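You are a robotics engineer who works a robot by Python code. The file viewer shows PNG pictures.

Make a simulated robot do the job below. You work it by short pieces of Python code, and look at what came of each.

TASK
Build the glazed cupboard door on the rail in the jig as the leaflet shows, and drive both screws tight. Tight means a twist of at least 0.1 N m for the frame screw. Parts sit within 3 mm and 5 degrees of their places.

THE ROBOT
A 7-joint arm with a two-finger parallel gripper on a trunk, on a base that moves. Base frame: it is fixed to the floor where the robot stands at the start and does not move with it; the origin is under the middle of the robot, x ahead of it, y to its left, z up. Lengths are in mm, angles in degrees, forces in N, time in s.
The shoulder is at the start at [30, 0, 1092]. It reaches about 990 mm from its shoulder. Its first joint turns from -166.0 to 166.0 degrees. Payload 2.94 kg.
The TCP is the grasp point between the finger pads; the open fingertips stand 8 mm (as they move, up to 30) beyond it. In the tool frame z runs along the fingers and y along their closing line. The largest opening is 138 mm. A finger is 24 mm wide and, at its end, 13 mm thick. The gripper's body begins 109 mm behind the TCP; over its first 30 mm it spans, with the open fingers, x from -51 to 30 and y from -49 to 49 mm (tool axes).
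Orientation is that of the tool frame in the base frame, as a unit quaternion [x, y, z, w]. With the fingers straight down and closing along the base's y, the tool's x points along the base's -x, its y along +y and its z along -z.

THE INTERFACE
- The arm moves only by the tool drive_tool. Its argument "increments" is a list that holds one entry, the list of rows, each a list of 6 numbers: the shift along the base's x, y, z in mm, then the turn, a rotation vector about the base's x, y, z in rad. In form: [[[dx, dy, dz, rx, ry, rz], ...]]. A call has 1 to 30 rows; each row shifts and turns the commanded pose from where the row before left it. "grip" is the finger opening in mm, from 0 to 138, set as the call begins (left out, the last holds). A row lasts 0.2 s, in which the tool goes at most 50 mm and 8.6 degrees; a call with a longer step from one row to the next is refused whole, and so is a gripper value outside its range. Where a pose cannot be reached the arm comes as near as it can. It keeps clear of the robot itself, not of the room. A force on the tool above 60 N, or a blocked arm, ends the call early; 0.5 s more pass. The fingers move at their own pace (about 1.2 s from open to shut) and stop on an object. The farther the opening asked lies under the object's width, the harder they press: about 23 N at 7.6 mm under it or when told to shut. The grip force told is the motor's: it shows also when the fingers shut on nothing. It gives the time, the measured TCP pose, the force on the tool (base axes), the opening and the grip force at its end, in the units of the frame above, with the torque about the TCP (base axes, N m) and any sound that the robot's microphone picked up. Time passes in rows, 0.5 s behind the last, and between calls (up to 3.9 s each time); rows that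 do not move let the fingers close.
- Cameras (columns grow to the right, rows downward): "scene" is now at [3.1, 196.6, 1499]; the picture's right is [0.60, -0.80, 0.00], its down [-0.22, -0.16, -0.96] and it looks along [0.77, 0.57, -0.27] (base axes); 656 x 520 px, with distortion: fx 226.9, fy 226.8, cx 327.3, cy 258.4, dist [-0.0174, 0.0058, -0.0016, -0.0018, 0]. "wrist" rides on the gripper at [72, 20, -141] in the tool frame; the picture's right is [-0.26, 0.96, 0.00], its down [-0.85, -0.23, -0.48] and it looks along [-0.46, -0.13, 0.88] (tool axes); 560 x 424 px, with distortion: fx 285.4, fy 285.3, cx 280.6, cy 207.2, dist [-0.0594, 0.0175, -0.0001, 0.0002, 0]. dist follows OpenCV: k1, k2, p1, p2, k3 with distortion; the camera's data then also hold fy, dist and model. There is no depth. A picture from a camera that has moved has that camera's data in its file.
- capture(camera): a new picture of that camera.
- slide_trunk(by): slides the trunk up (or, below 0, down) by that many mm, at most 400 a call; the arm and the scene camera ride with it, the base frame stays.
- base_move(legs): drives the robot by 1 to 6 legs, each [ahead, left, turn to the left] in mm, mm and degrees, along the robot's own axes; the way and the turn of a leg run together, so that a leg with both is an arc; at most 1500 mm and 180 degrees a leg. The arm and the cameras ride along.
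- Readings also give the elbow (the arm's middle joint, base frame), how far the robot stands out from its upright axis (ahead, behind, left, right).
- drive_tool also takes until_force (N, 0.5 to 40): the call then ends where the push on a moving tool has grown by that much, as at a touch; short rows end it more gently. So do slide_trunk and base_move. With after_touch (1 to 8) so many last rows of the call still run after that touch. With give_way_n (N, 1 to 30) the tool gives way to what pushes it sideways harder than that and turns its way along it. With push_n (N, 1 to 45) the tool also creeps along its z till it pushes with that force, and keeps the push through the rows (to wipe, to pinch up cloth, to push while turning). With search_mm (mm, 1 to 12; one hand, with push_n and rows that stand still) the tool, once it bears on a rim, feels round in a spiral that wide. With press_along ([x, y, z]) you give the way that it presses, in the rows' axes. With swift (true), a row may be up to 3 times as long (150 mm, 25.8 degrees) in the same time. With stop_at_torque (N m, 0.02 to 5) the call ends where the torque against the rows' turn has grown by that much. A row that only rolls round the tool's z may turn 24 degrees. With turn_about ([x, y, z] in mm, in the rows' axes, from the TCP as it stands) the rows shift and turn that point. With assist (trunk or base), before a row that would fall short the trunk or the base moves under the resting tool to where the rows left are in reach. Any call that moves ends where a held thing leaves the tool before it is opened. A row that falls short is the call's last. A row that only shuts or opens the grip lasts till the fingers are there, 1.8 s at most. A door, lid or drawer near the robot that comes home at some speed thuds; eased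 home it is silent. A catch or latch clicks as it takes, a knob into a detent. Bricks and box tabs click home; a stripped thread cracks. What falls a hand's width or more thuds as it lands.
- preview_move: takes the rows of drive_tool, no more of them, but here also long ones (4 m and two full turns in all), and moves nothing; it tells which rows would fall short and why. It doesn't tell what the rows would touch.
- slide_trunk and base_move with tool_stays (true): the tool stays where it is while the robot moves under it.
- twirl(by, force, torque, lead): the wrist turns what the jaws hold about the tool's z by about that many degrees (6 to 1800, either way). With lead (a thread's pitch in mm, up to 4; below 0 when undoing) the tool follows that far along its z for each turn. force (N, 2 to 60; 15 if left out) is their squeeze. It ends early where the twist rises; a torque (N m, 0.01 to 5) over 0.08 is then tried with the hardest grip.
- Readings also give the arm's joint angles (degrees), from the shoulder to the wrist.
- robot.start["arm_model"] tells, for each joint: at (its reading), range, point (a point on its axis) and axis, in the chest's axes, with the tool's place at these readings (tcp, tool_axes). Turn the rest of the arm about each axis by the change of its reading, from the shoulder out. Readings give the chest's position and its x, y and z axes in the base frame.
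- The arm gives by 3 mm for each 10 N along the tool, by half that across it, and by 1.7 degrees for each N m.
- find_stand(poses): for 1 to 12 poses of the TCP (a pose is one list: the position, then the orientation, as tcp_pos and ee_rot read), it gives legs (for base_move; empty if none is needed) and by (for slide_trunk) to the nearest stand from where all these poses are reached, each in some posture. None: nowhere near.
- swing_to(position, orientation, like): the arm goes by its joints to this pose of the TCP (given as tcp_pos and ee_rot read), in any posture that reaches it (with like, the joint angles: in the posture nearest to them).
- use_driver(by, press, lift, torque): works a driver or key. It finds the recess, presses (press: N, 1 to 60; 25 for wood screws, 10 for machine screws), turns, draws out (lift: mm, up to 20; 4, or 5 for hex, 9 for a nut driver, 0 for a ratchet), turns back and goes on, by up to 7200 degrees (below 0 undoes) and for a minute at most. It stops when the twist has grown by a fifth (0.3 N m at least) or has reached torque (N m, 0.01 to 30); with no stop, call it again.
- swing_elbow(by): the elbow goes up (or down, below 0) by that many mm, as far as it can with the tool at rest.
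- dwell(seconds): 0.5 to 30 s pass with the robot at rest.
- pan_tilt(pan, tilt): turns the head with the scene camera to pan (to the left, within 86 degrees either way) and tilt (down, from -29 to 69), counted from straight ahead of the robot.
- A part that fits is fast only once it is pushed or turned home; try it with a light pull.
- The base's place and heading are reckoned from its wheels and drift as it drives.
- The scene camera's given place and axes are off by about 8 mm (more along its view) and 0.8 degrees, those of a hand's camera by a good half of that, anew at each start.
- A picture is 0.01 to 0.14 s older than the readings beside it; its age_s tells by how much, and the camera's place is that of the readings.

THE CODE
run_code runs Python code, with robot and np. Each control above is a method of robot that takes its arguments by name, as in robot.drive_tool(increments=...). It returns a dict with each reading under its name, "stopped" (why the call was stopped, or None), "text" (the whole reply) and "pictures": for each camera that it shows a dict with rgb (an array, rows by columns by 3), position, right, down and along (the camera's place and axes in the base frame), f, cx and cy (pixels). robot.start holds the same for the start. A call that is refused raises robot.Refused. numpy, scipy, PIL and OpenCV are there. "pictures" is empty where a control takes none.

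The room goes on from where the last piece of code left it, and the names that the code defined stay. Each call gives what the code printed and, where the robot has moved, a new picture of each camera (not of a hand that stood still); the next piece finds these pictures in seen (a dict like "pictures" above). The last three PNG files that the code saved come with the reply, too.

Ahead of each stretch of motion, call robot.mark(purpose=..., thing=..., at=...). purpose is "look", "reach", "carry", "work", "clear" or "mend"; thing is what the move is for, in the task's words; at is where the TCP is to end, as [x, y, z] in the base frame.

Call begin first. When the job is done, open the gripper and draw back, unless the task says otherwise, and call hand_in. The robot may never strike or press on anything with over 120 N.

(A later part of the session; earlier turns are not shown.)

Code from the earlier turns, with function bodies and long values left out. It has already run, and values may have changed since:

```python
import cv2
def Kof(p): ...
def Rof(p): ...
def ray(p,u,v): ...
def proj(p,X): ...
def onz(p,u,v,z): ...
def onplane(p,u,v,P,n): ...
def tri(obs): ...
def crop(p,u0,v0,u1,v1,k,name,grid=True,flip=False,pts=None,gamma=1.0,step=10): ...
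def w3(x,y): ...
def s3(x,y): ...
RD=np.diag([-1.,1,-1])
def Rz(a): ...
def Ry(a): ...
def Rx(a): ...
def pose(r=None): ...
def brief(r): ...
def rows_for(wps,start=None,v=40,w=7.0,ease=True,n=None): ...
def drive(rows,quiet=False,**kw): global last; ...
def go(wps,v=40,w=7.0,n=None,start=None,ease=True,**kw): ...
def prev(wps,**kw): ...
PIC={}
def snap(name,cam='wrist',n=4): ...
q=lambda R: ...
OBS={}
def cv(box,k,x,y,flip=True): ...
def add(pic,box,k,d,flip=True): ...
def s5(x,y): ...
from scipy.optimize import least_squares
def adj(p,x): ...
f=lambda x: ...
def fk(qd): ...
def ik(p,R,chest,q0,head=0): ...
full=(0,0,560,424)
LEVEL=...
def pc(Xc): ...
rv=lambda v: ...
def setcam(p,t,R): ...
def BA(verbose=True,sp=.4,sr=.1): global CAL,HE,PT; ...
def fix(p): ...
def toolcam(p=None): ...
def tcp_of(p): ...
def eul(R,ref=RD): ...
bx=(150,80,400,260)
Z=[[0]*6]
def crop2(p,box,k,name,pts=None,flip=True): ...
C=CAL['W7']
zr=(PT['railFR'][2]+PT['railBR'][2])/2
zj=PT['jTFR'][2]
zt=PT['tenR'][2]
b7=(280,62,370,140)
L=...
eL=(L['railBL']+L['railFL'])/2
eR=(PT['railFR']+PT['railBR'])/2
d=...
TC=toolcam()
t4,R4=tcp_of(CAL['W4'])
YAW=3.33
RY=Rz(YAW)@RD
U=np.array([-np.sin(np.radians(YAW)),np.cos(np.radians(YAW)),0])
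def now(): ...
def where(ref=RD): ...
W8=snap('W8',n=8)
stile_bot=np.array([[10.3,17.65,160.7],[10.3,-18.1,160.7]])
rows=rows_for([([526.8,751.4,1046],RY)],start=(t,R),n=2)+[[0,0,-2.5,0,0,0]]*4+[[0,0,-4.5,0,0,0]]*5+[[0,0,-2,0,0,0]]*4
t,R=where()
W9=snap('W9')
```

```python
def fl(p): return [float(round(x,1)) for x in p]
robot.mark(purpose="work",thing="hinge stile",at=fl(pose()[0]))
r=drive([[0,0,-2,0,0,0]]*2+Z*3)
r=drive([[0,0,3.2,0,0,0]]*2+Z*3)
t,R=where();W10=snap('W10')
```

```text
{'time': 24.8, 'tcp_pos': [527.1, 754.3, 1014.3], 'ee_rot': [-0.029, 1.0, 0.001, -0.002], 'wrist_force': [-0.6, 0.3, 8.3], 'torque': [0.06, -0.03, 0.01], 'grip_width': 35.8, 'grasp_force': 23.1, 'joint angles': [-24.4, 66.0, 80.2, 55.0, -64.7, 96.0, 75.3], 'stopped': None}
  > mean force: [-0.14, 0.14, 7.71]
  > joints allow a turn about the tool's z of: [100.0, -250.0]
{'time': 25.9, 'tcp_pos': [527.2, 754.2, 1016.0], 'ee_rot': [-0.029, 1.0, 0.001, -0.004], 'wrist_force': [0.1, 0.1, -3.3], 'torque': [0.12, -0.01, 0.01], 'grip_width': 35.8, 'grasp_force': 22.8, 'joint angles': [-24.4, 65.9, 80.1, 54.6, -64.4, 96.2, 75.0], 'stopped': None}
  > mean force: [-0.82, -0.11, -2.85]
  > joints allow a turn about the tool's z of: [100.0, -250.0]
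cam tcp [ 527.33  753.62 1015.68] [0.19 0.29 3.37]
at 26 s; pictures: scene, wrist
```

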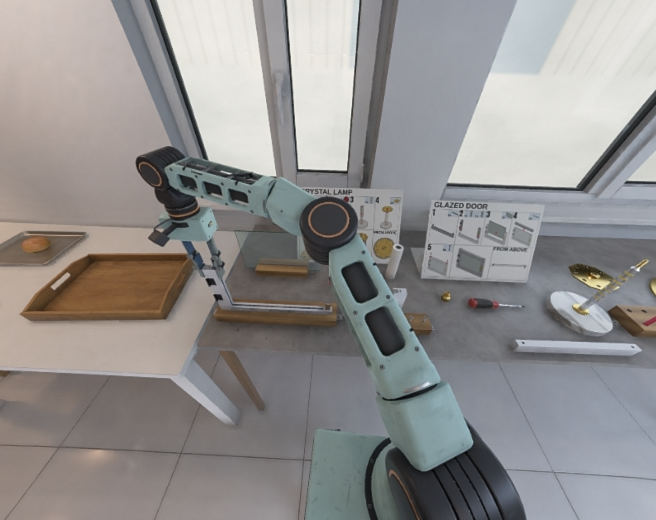

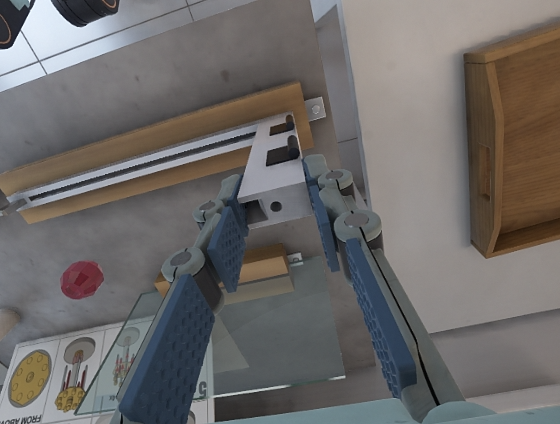

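```python
def shift(p,q,u,v,h=8):
    a=cv2.cvtColor(p['rgb'],cv2.COLOR_RGB2GRAY);b=cv2.cvtColor(q['rgb'],cv2.COLOR_RGB2GRAY)
    n,st,e=cv2.calcOpticalFlowPyrLK(a,b,np.float32([[[u,v]]]),None,winSize=(2*h+1,2*h+1),maxLevel=1);return n[0,0]-[u,v]
for n,uv in dict(jigtab=(316,109),jigcorner=(300,84),hole=(276,206),plate=(270,131),railmid=(150,162),railR=(25,198),jigR=(27,222),jigedge=(150,128),red=(82,280),railnear=(240,132)).items(): print(n,shift(W9,W10,*uv,h=7))
crop2(W9,(0,70,340,230),5,'a.png');crop2(W10,(0,70,340,230),5,'b.png')
```

```text
jigtab [-0.98 -0.32]
jigcorner [-0.48 -0.52]
hole [-0.14  0.11]
plate [ 0.2  -0.22]
railmid [-0.85 -0.02]
railR [ 0.4  -0.48]
jigR [-0.23 -0.45]
jigedge [ 4.68 -1.78]
red [ 0.03 -0.27]
railnear [-0.79 -0.01]
at 26 s; pictures: a.png, b.png
```

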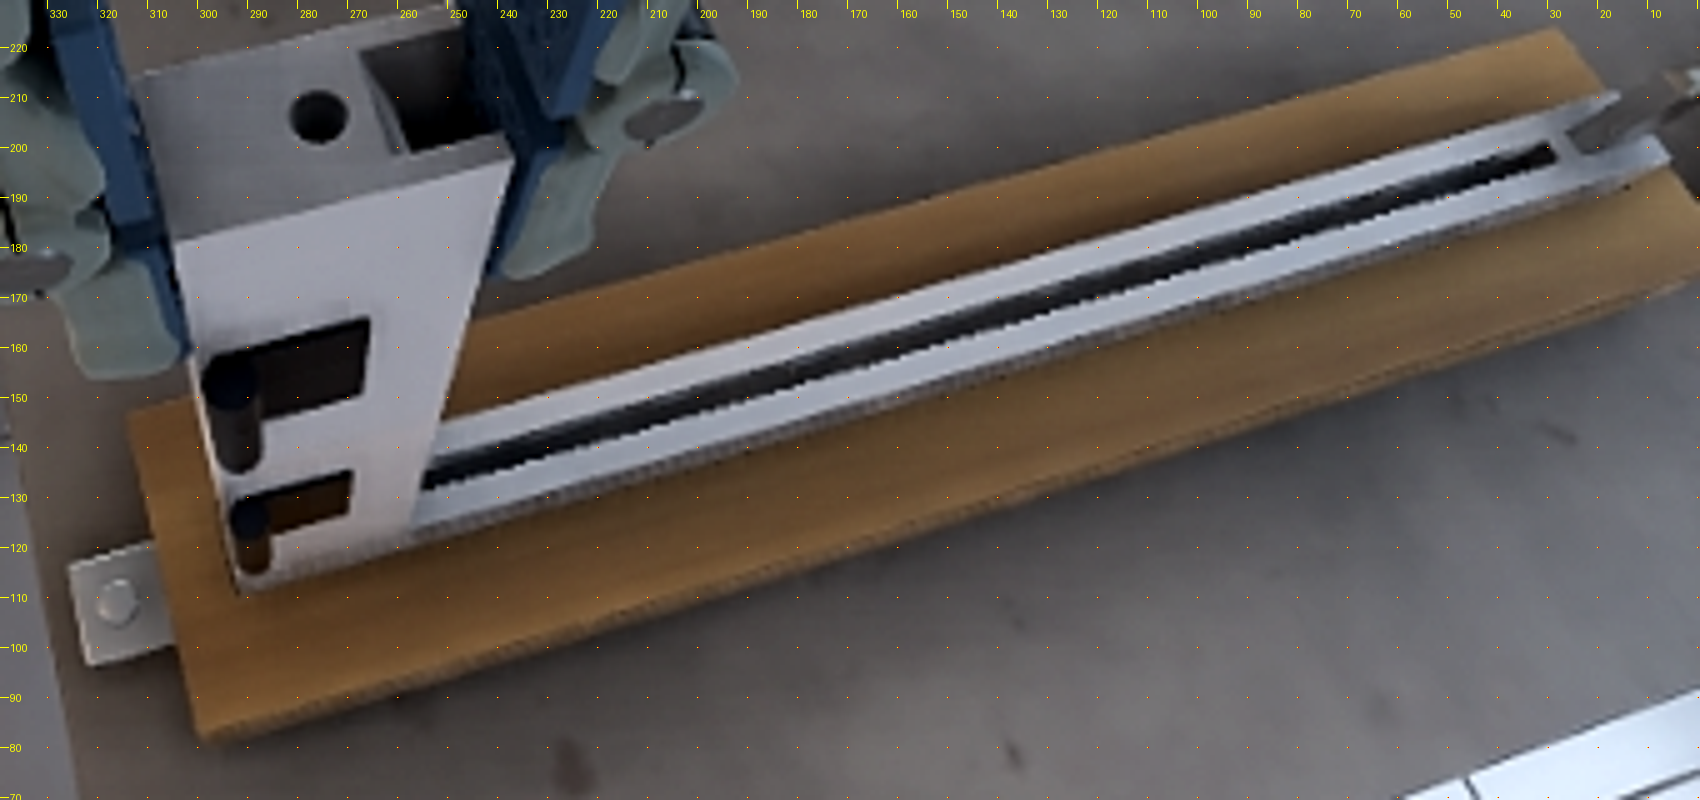

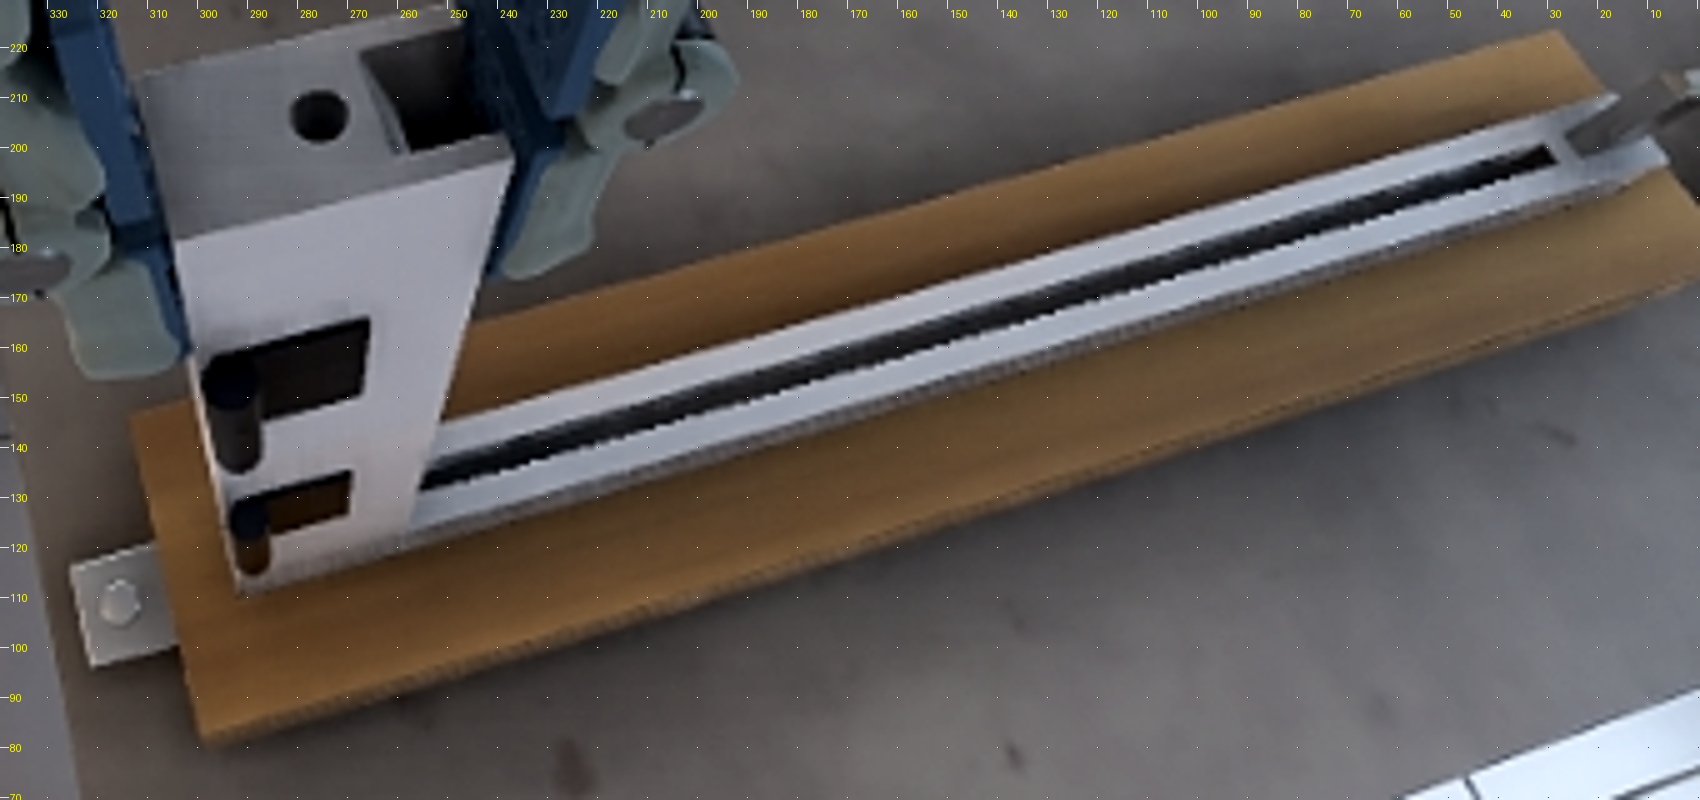

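```python
r=drive([[0,0,-4,0,0,0]]*2+Z*2)
SEAT_L=pose()[0]
robot.mark(purpose="clear",thing="hinge stile",at=fl(SEAT_L+[0,0,60]))
r=drive([[0,0,5,0,0,0]]+Z,grip=50)
W11=snap('W11')
ha=np.mean([PT[n] for n in('haFL','haBR')],0);print(ha,PT['haHole'],PT['hiHole'])
robot.mark(purpose="reach",thing="handle stile",at=fl([ha[0],ha[1],974]))
p=pose()[0]
if r['grip_width']>42:
    r=go([(p+[0,0,42],RY),(p+[0,0,60]-U*45,RY),(np.r_[ha[:2],1050]+U*50,RY),(np.r_[ha[:2],1018],RY)],v=40)
    W12=snap('W12');where()
    crop(W12,150,80,400,260,7,'a.png',flip=True,gamma=.8,pts=proj(fix(W12),[PT[n] for n in PT if n[:2] not in('hi','p1','p2')]))
```

```text
{'time': 26.8, 'tcp_pos': [527.3, 753.2, 1015.3], 'ee_rot': [-0.029, 1.0, 0.0, 0.0], 'wrist_force': [-0.3, 0.1, 10.7], 'torque': [-0.01, -0.03, 0.03], 'grip_width': 35.8, 'grasp_force': 23.2, 'joint angles': [-24.6, 65.8, 79.8, 54.8, -64.5, 95.9, 75.1], 'stopped': None}
  > mean force: [-0.55, 0.66, 10.14]
  > joints allow a turn about the tool's z of: [100.0, -250.0]
{'time': 27.5, 'tcp_pos': [527.7, 751.7, 1012.7], 'ee_rot': [-0.029, 1.0, -0.001, -0.005], 'wrist_force': [-0.9, -0.9, 0.2], 'torque': [-0.01, 0.0, -0.02], 'grip_width': 50.7, 'grasp_force': 0.1, 'joint angles': [-24.4, 66.0, 79.8, 54.7, -64.1, 96.0, 74.9], 'stopped': None}
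  > joints allow a turn about the tool's z of: [100.0, -250.0]
[537.67 226.13 978.2 ] [537.42 226.21 978.39] [533.28 295.88 978.26]
{'time': 31.2, 'tcp_pos': [538.6, 227.9, 1020.7], 'ee_rot': [-0.029, 1.0, 0.002, 0.002], 'wrist_force': [0.3, 0.8, 0.0], 'torque': [-0.01, 0.0, -0.01], 'grip_width': 50.7, 'grasp_force': 0.2, 'joint angles': [65.2, 69.0, 108.4, 114.0, -63.2, 96.7, 50.4], 'stopped': None}
  > joints allow a turn about the tool's z of: [170.0, -230.0]
cam tcp [ 538.72  227.19 1018.83] [ 0.38 -0.19  3.41]
at 31 s; pictures: scene, wrist, a.png
```

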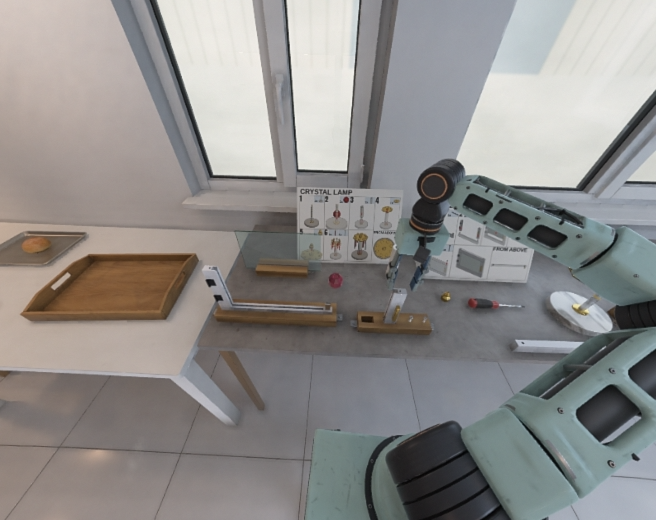

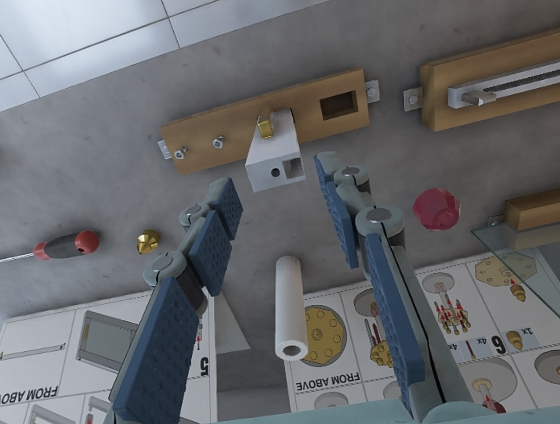

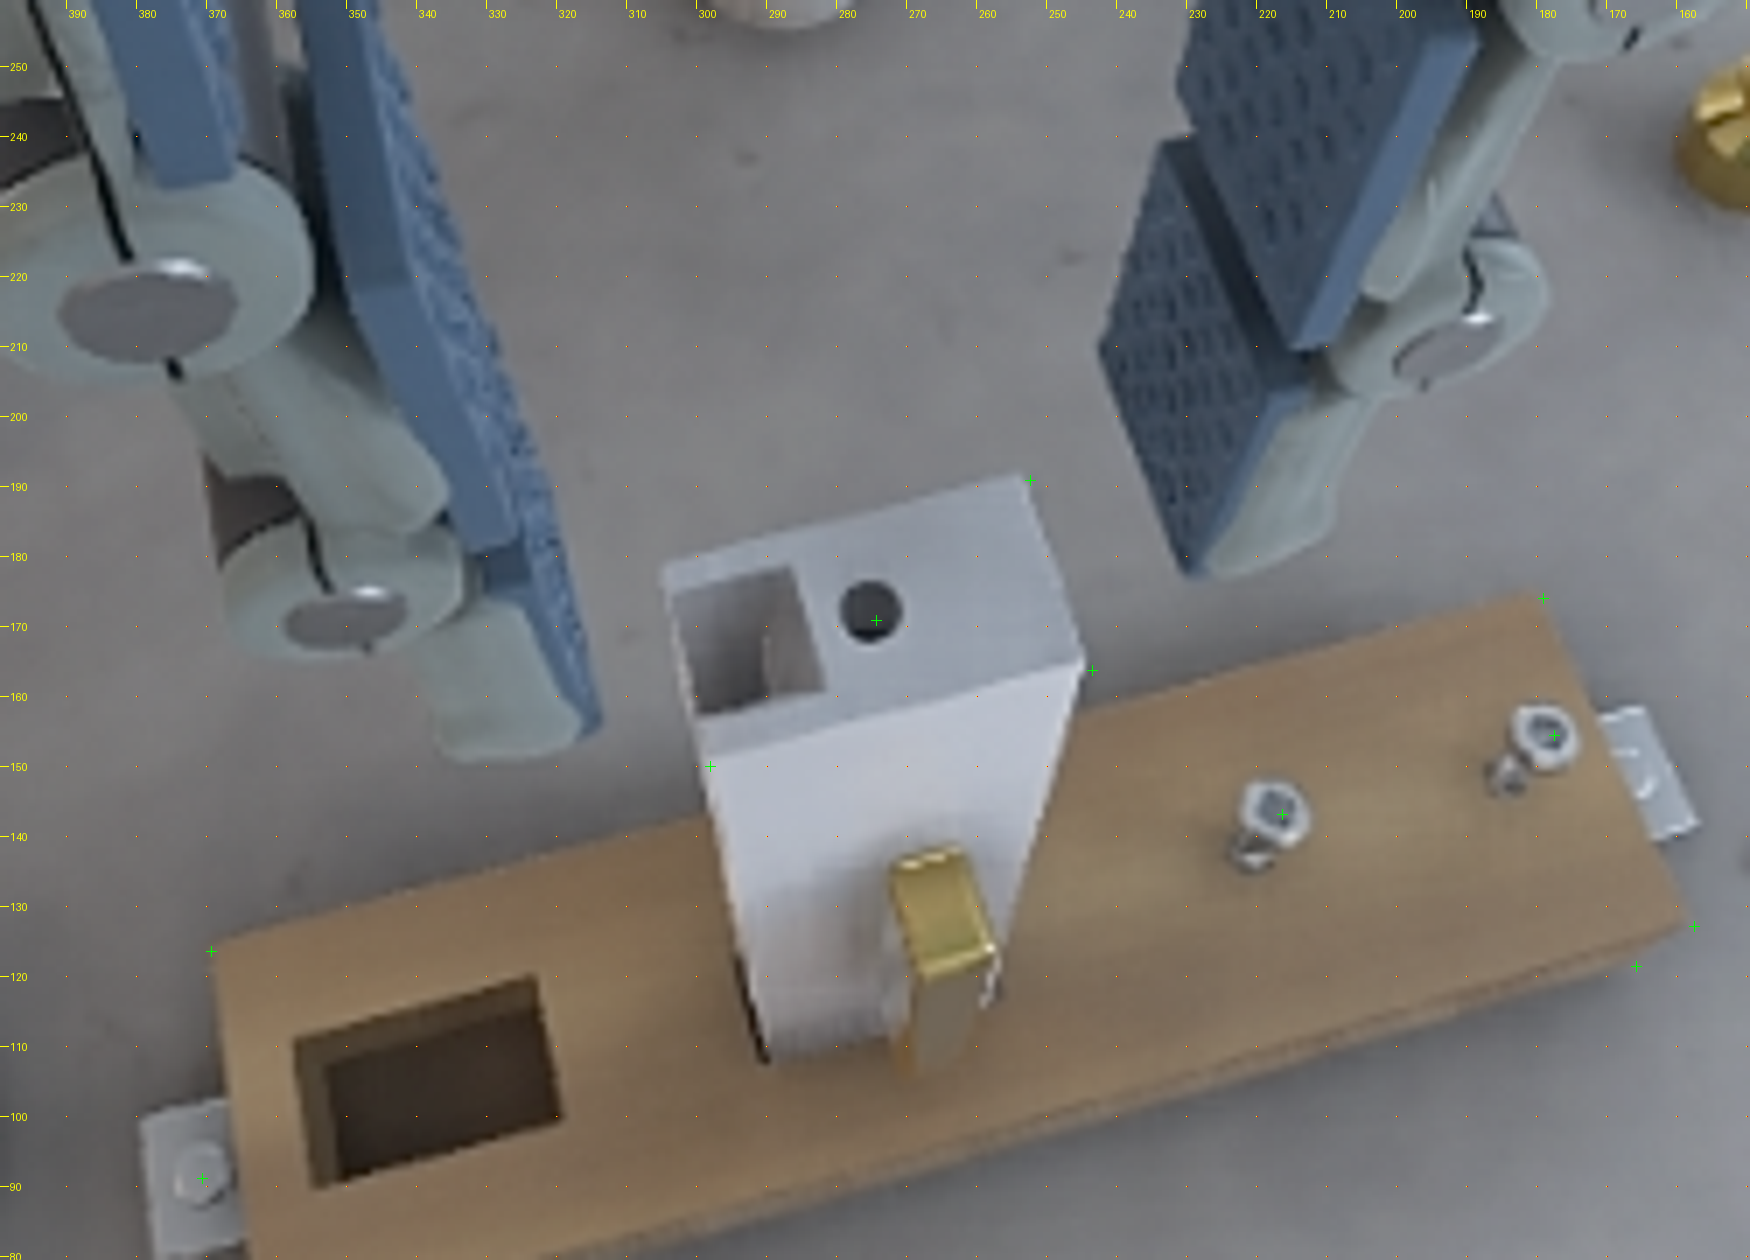

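```python
add('W12',bx,7,dict(haHole=(870,611),haBR=(1024,473),haFR=(1086,662),haFL=(704,758),haBL=(660,566),sc1=(1276,809),sc2=(1547,732),rTab=(202,1173),rTBL=(210,944),rTBR=(1539,588),rTFR=(1688,922)))
add('W8',(230,80,330,160),14,dict(jTBL=(265,323),railFL=(547,765),grvFL=(857,579),jTabL=(246,810)))
add('W7',b7,14,dict(jTBL=(258,186),railFL=(467,613),grvFL=(782,447),jTabL=(246,640),jTFL=(378,983)))
add('W9',(220,80,340,230),9,dict(jTBL=(225,743),jTabL=(212,1085),jTFL=(358,1322)))
LEVEL[2]+=['jTBL','jTFL'];LEVEL[5]+=['railFL','grvFL','grvFR'];LEVEL[6]+=['jTabL'];LEVEL[3]+=['haBL']
BA(sp=1.0,sr=.12)
t,R=tcp_of(CAL['W12']);print(t,eul(R))
for n in ['haFL','haFR','haBL','haBR','haHole','railFR','railBR','railFL','tenR','sc1','sc2','rBFL','rTFL','grvFL','grvFR']: print(n,PT[n])
```

```text
he [ 2.23 -0.46 10.57 -0.54  0.02 -0.11] sd [0.35 1.74 2.41 0.19 0.11 0.08] g [[ 2.04  3.5  -0.28]] fw 11.54 {49.3: [-0.0, 24.2], 63.7: [-0.1, 23.6], 138: [-0.8, 3.5]} rms 0.22
{('jTab', 'W1'): [0.9, -0.7]}
W0 [-0.28  0.6   0.03  0.08 -0.09 -0.02]
W1 [ 0.33 -0.5   0.38  0.01  0.06  0.01]
W12 [-0.65 -0.37  0.28 -0.01  0.03 -0.01]
W2 [-0.01  0.14  0.22  0.03  0.05 -0.  ]
W3 [ 0.49  0.97 -0.27 -0.01 -0.05  0.  ]
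W4 [ 0.38 -0.19 -0.53  0.   -0.06  0.  ]
W6 [-0.04 -0.03 -0.14 -0.01 -0.03  0.01]
W7 [-0.72  0.29 -0.1  -0.03  0.09  0.06]
W8 [-0.16  0.51  0.06  0.06  0.02  0.01]
W9 [ 0.64 -1.75  0.05 -0.12 -0.05 -0.04]
[ 537.99  226.78 1019.07] [ 0.37 -0.16  3.4 ]
haFL [526.57 243.71 977.36]
haFR [528.17 208.02 977.72]
haBL [545.86 244.64 977.32]
haBR [548.23 208.68 977.19]
haHole [537.19 226.26 977.45]
railFR [535.68 410.83 849.53]
railBR [555.71 412.06 849.3 ]
railFL [514.19 770.11 849.38]
tenR [545.49 425.37 881.33]
sc1 [541.22 161.08 855.  ]
sc2 [544.07 116.03 854.99]
rBFL [501.29 323.52 802.75]
rTFL [501.39 323.62 831.32]
grvFL [523.02 742.38 849.36]
grvFR [541.13 439.4  849.34]
at 31 s; pictures: none, as the robot has not moved
```

```python
G=np.array([537.2,226.25,973.1])
r=go([(G+[0,0,35],RY),(G,RY)],start=(t,R),v=16)
W13=snap('W13',n=2);print('hole in tool',onz(toolcam(),*proj(fix(W13),[PT['haHole']])[0],-4.3))
r=drive(Z,grip=20)
if 30<r['grip_width']<40:
    T=np.array([544.9,429.5,1049.5])
    robot.mark(purpose="carry",thing="handle stile",at=fl([T[0],T[1],1011]))
    r=go([(G+[0,0,20],RY)],start=(G,RY),v=18,quiet=True) if False else None
    rows=[[0,0,6,0,0,0],[0,0,14,0,0,0],[0,0,20,0,0,0]]+rows_for([(G+[0,0,75]+U*20,RY),(T+[0,0,14]-U*120,RY),(T+[0,0,10]-U*12,RY),(T,RY)],start=(G+[0,0,40],RY),v=30)
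    r=drive(rows)
    W14=snap('W14',n=8);where();TC=toolcam()
    crop2(W14,(215,80,345,235),9,'a.png',pts=proj(fix(W14),[PT[n] for n in ('railFR','jTFR','jTBR','jTab','grvFR','rTab')]))
    crop2(W14,(180,70,330,165),12,'b.png')
```

```text
{'time': 32.3, 'tcp_pos': [536.4, 228.3, 972.6], 'ee_rot': [-0.028, 1.0, -0.002, 0.002], 'wrist_force': [0.4, -0.1, -0.5], 'torque': [0.03, -0.03, -0.04], 'grip_width': 50.7, 'grasp_force': 0.1, 'joint angles': [65.4, 71.4, 103.6, 118.2, -67.6, 92.7, 52.1], 'stopped': None}
  > joints allow a turn about the tool's z of: [160.0, -230.0]
hole in tool [-2.04 -0.33 -4.3 ]
{'time': 33.1, 'tcp_pos': [536.4, 228.3, 972.4], 'ee_rot': [-0.028, 1.0, -0.002, 0.002], 'wrist_force': [0.5, -0.3, 0.0], 'torque': [-0.02, 0.0, 0.01], 'grip_width': 35.9, 'grasp_force': 22.4, 'joint angles': [65.4, 71.4, 103.6, 118.2, -67.6, 92.7, 52.1], 'stopped': None}
  > mean force: [0.05, 0.04, -0.03]
  > joints allow a turn about the tool's z of: [160.0, -230.0]
{'time': 35.9, 'tcp_pos': [544.5, 431.4, 1049.0], 'ee_rot': [-0.029, 1.0, -0.004, 0.001], 'wrist_force': [-0.3, 0.1, -0.2], 'torque': [-0.01, -0.03, 0.01], 'grip_width': 35.9, 'grasp_force': 22.8, 'joint angles': [35.1, 55.7, 99.3, 102.9, -54.9, 90.5, 67.3], 'stopped': None}
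  > joints allow a turn about the tool's z of: [140.0, -250.0]
cam tcp [ 544.16  430.92 1048.2 ] [-0.33 -0.23  3.38]
at 36 s; pictures: scene, wrist, a.png, b.png
```

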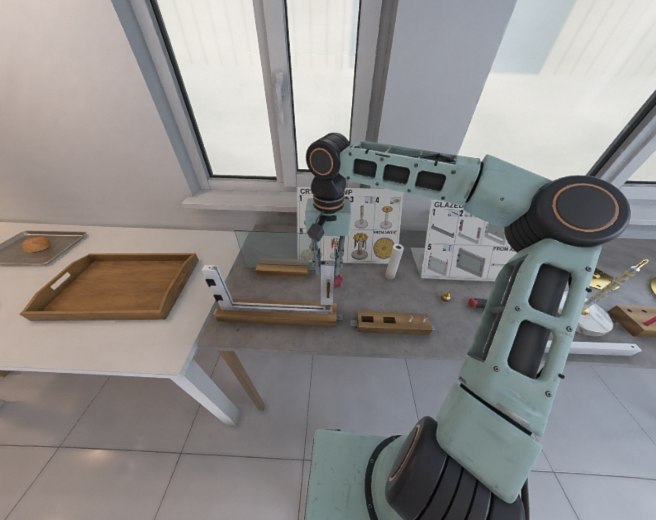

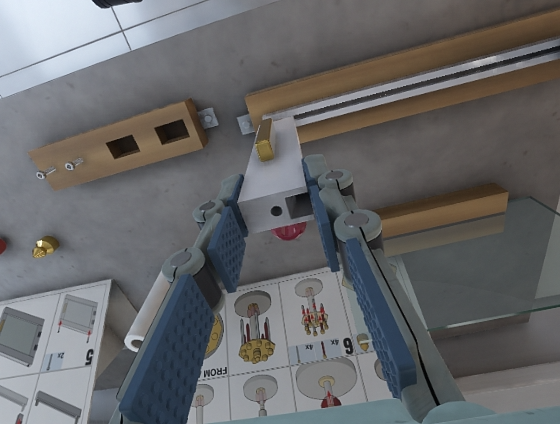

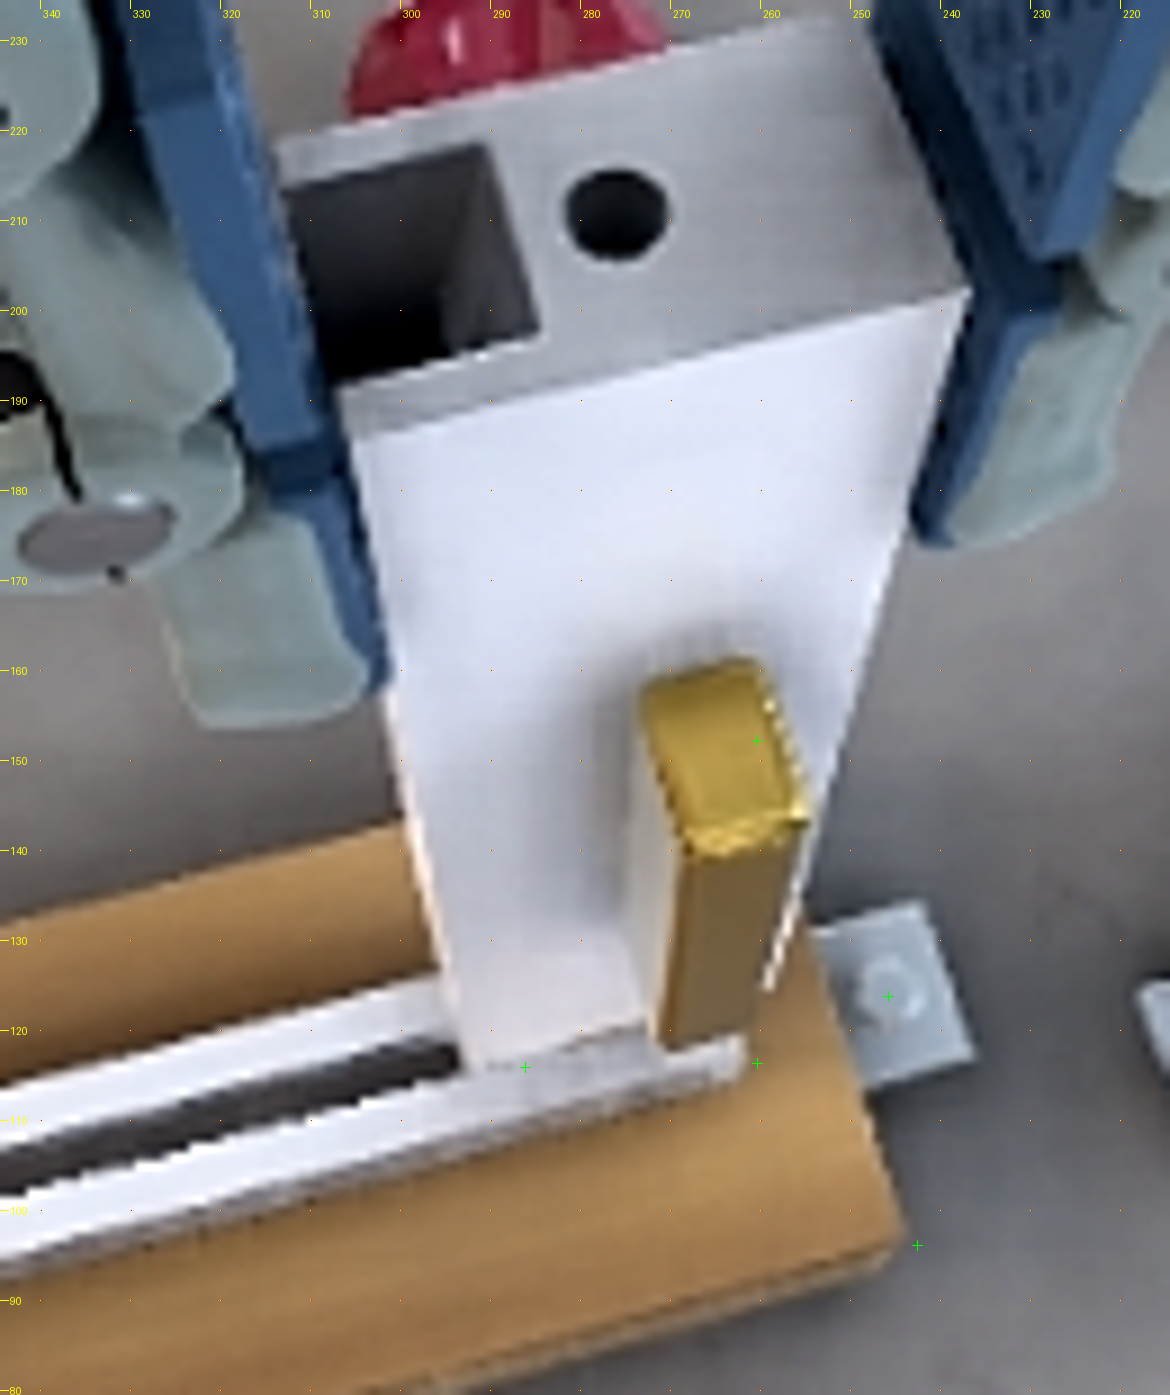

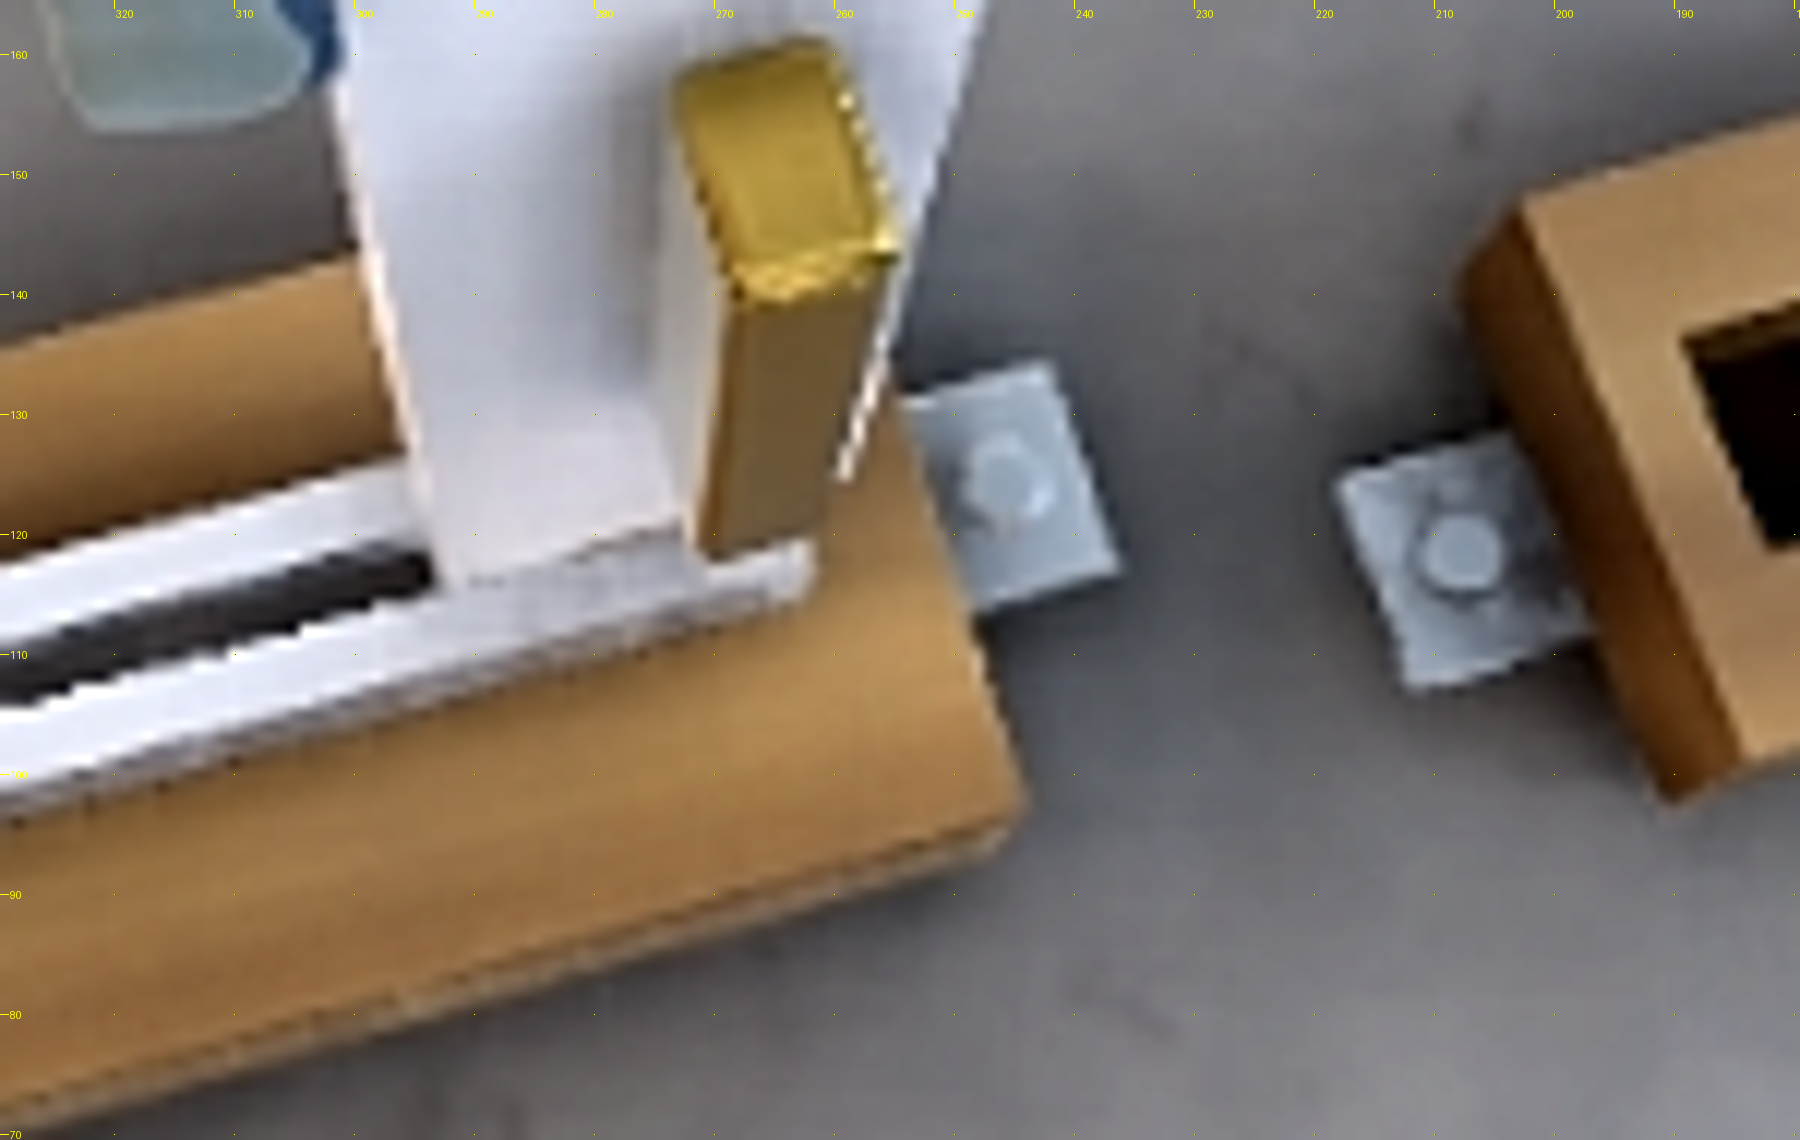

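```python
def loc(name,sp=1.0,sr=.12):
    p=fix(PIC[name]);ns=[n for n in OBS if name in OBS[n] and n in PT];X=np.array([PT[n] for n in ns]);uv=np.array([OBS[n][name] for n in ns]);R0=Rof(p);t0=p['position']
    f=lambda x:np.r_[(pc((X-t0-x[:3])@(rv(np.radians(x[3:]))@R0))-uv).ravel()/.35,x[:3]/sp,x[3:]/sr]
    so=least_squares(f,np.zeros(6),loss='soft_l1',f_scale=2);print('loc',so.x,dict(zip(ns,(so.fun[:-6].reshape(-1,2)*.35).round(1).tolist())))
    CAL[name]=setcam(p,t0+so.x[:3],rv(np.radians(so.x[3:]))@R0);return CAL[name]
b14=(180,70,330,165);a14=(215,80,345,235)
add('W14',b14,12,dict(jTab=(1007,473),rTab=(1463,553),rTBL=(1518,199),rTFL=(1747,763),rBFL=(1670,808),jTFR=(1032,812)))
C=loc('W14');t,R=tcp_of(C);print(t,eul(R))
top=[onz(TC,*cv(a14,9,*a),-4.8) for a in[(352,443),(972,290),(617,214)]];print(np.array(top))
bot=np.array([onz(TC,*cv(b14,12,*a),160.2) for a in[(441,587),(848,479)]]);print(bot)
bc=bot.mean(0)-[9.95,0,0];print('bottom centre tool',bc,'world',t+R@bc)
print('railFR now',onz(C,*cv(b14,12,818,570),849.4),PT['railFR'])
print('rail front edge',onz(C,*cv(b14,12,0,790),849.4))
```

```text
loc [-0.89 -0.46  0.48 -0.04  0.09 -0.03] {'rTFL': [-0.4, 0.0], 'rBFL': [0.0, 0.1], 'rTBL': [-0.4, -0.2], 'jTFR': [0.1, 0.3], 'jTab': [1.1, -0.4], 'rTab': [-0.1, -0.0]}
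[ 543.06  430.32 1048.6 ] [-0.37 -0.15  3.36]
[[  8.25  17.44  -4.8 ]
 [  8.14 -18.14  -4.8 ]
 [ -1.76  -0.26  -4.8 ]]
[[  9.29  17.57 160.2 ]
 [  9.6  -17.72 160.2 ]]
bottom centre tool [ -0.5   -0.07 160.2 ] world [544.01 429.26 888.4 ]
railFR now [535.34 410.89 849.4 ] [535.68 410.83 849.53]
rail front edge [531.11 489.13 849.4 ]
at 36 s; pictures: none, as the robot has not moved
```

```python
Rt=Rz(YAW)@Ry(-.35)@RD
tp=np.array([544.5,429.4,885])-Rt@bc
rows=rows_for([(tp,Rt)],start=(t,R),n=2)+[[0,0,-2.5,0,0,0]]*3+[[0,0,-4.5,0,0,0]]*5+[[0,0,-2,0,0,0]]*7
r=drive(rows,until_force=12)
where();W15=snap('W15')
crop2(W15,(215,80,345,235),8,'a.png')
```

```text
{'time': 39.5, 'tcp_pos': [543.4, 430.2, 1013.7], 'ee_rot': [-0.028, 1.0, 0.002, 0.003], 'wrist_force': [-0.7, 0.2, 1.0], 'torque': [-0.03, -0.05, 0.03], 'grip_width': 35.9, 'grasp_force': 23.2, 'joint angles': [35.5, 57.8, 96.5, 106.7, -57.6, 86.2, 68.6], 'stopped': "stopped in row 15: the force on the tool changed by as much as was asked; the commanded pose now lies on the row's line, as far along as the tool got"}
  > joints allow a turn about the tool's z of: [140.0, -250.0]
  > heard: snap
  > stopped in row 15: the force on the tool changed by as much as was asked; the commanded pose now lies on the row's line, as far along as the tool got
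cam tcp [ 543.38  429.71 1013.8 ] [ 0.24 -0.37  3.45]
at 40 s; pictures: scene, wrist, a.png
```

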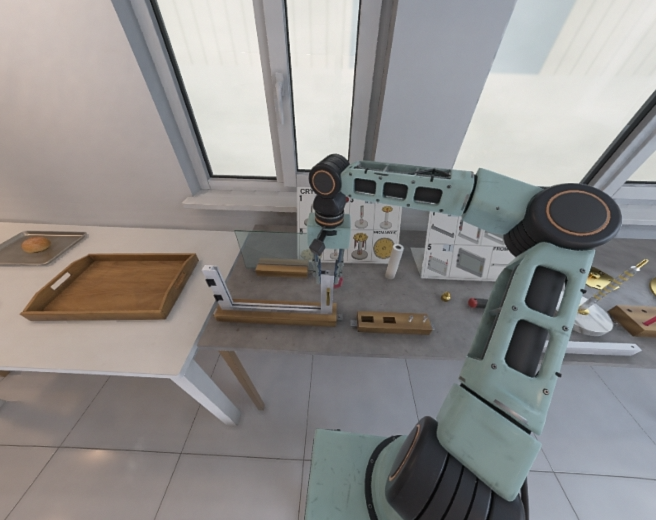

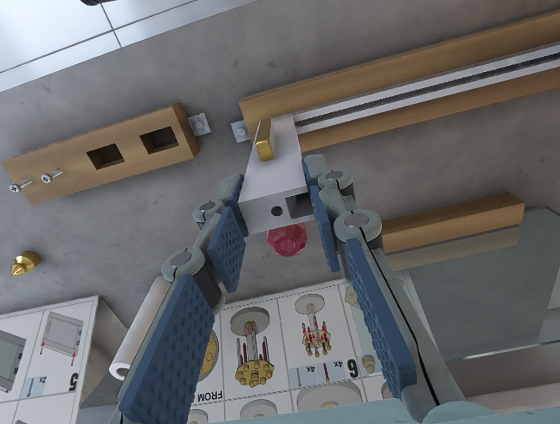

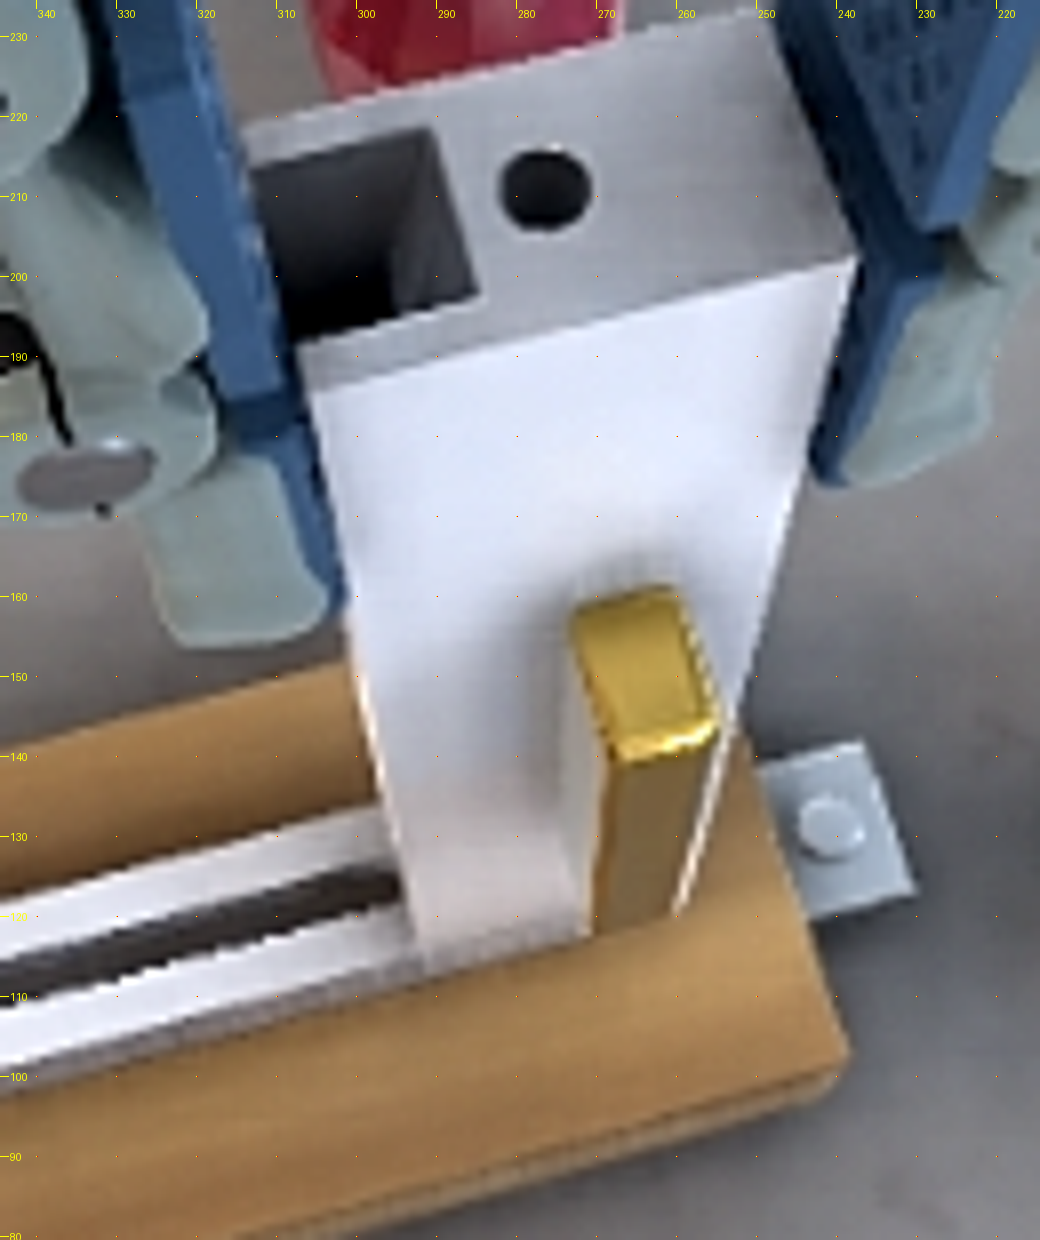

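```python
robot.mark(purpose="work",thing="handle stile",at=fl(pose()[0]))
r=drive([[0,0,-2.5,0,0,0]]*2+Z*2)
r=drive([[0,0,4,0,0,0]]*2+Z*3)
crop(W8,70,215,360,400,6,'a.png',flip=True,gamma=.8)
crop(W14,370,160,560,350,7,'b.png',flip=True,gamma=.8)
crop(W12,440,170,560,310,8,'c.png',flip=True,gamma=.8)
```

```text
{'time': 40.4, 'tcp_pos': [543.2, 430.0, 1013.7], 'ee_rot': [-0.029, 1.0, 0.003, 0.004], 'wrist_force': [-0.2, 0.5, 12.8], 'torque': [-0.08, 0.01, 0.01], 'grip_width': 35.9, 'grasp_force': 22.9, 'joint angles': [35.5, 57.8, 96.3, 106.7, -57.6, 86.0, 68.5], 'stopped': None}
  > mean force: [-0.15, 1.56, 12.04]
  > joints allow a turn about the tool's z of: [140.0, -250.0]
{'time': 41.5, 'tcp_pos': [543.6, 430.1, 1014.2], 'ee_rot': [-0.029, 1.0, 0.002, 0.002], 'wrist_force': [0.1, 2.9, -6.1], 'torque': [0.02, -0.05, -0.01], 'grip_width': 35.9, 'grasp_force': 22.8, 'joint angles': [35.7, 57.5, 96.4, 106.6, -57.3, 86.0, 68.3], 'stopped': None}
  > mean force: [0.36, 2.92, -6.01]
  > joints allow a turn about the tool's z of: [140.0, -250.0]
at 42 s; pictures: scene, wrist, a.png, b.png, c.png
```

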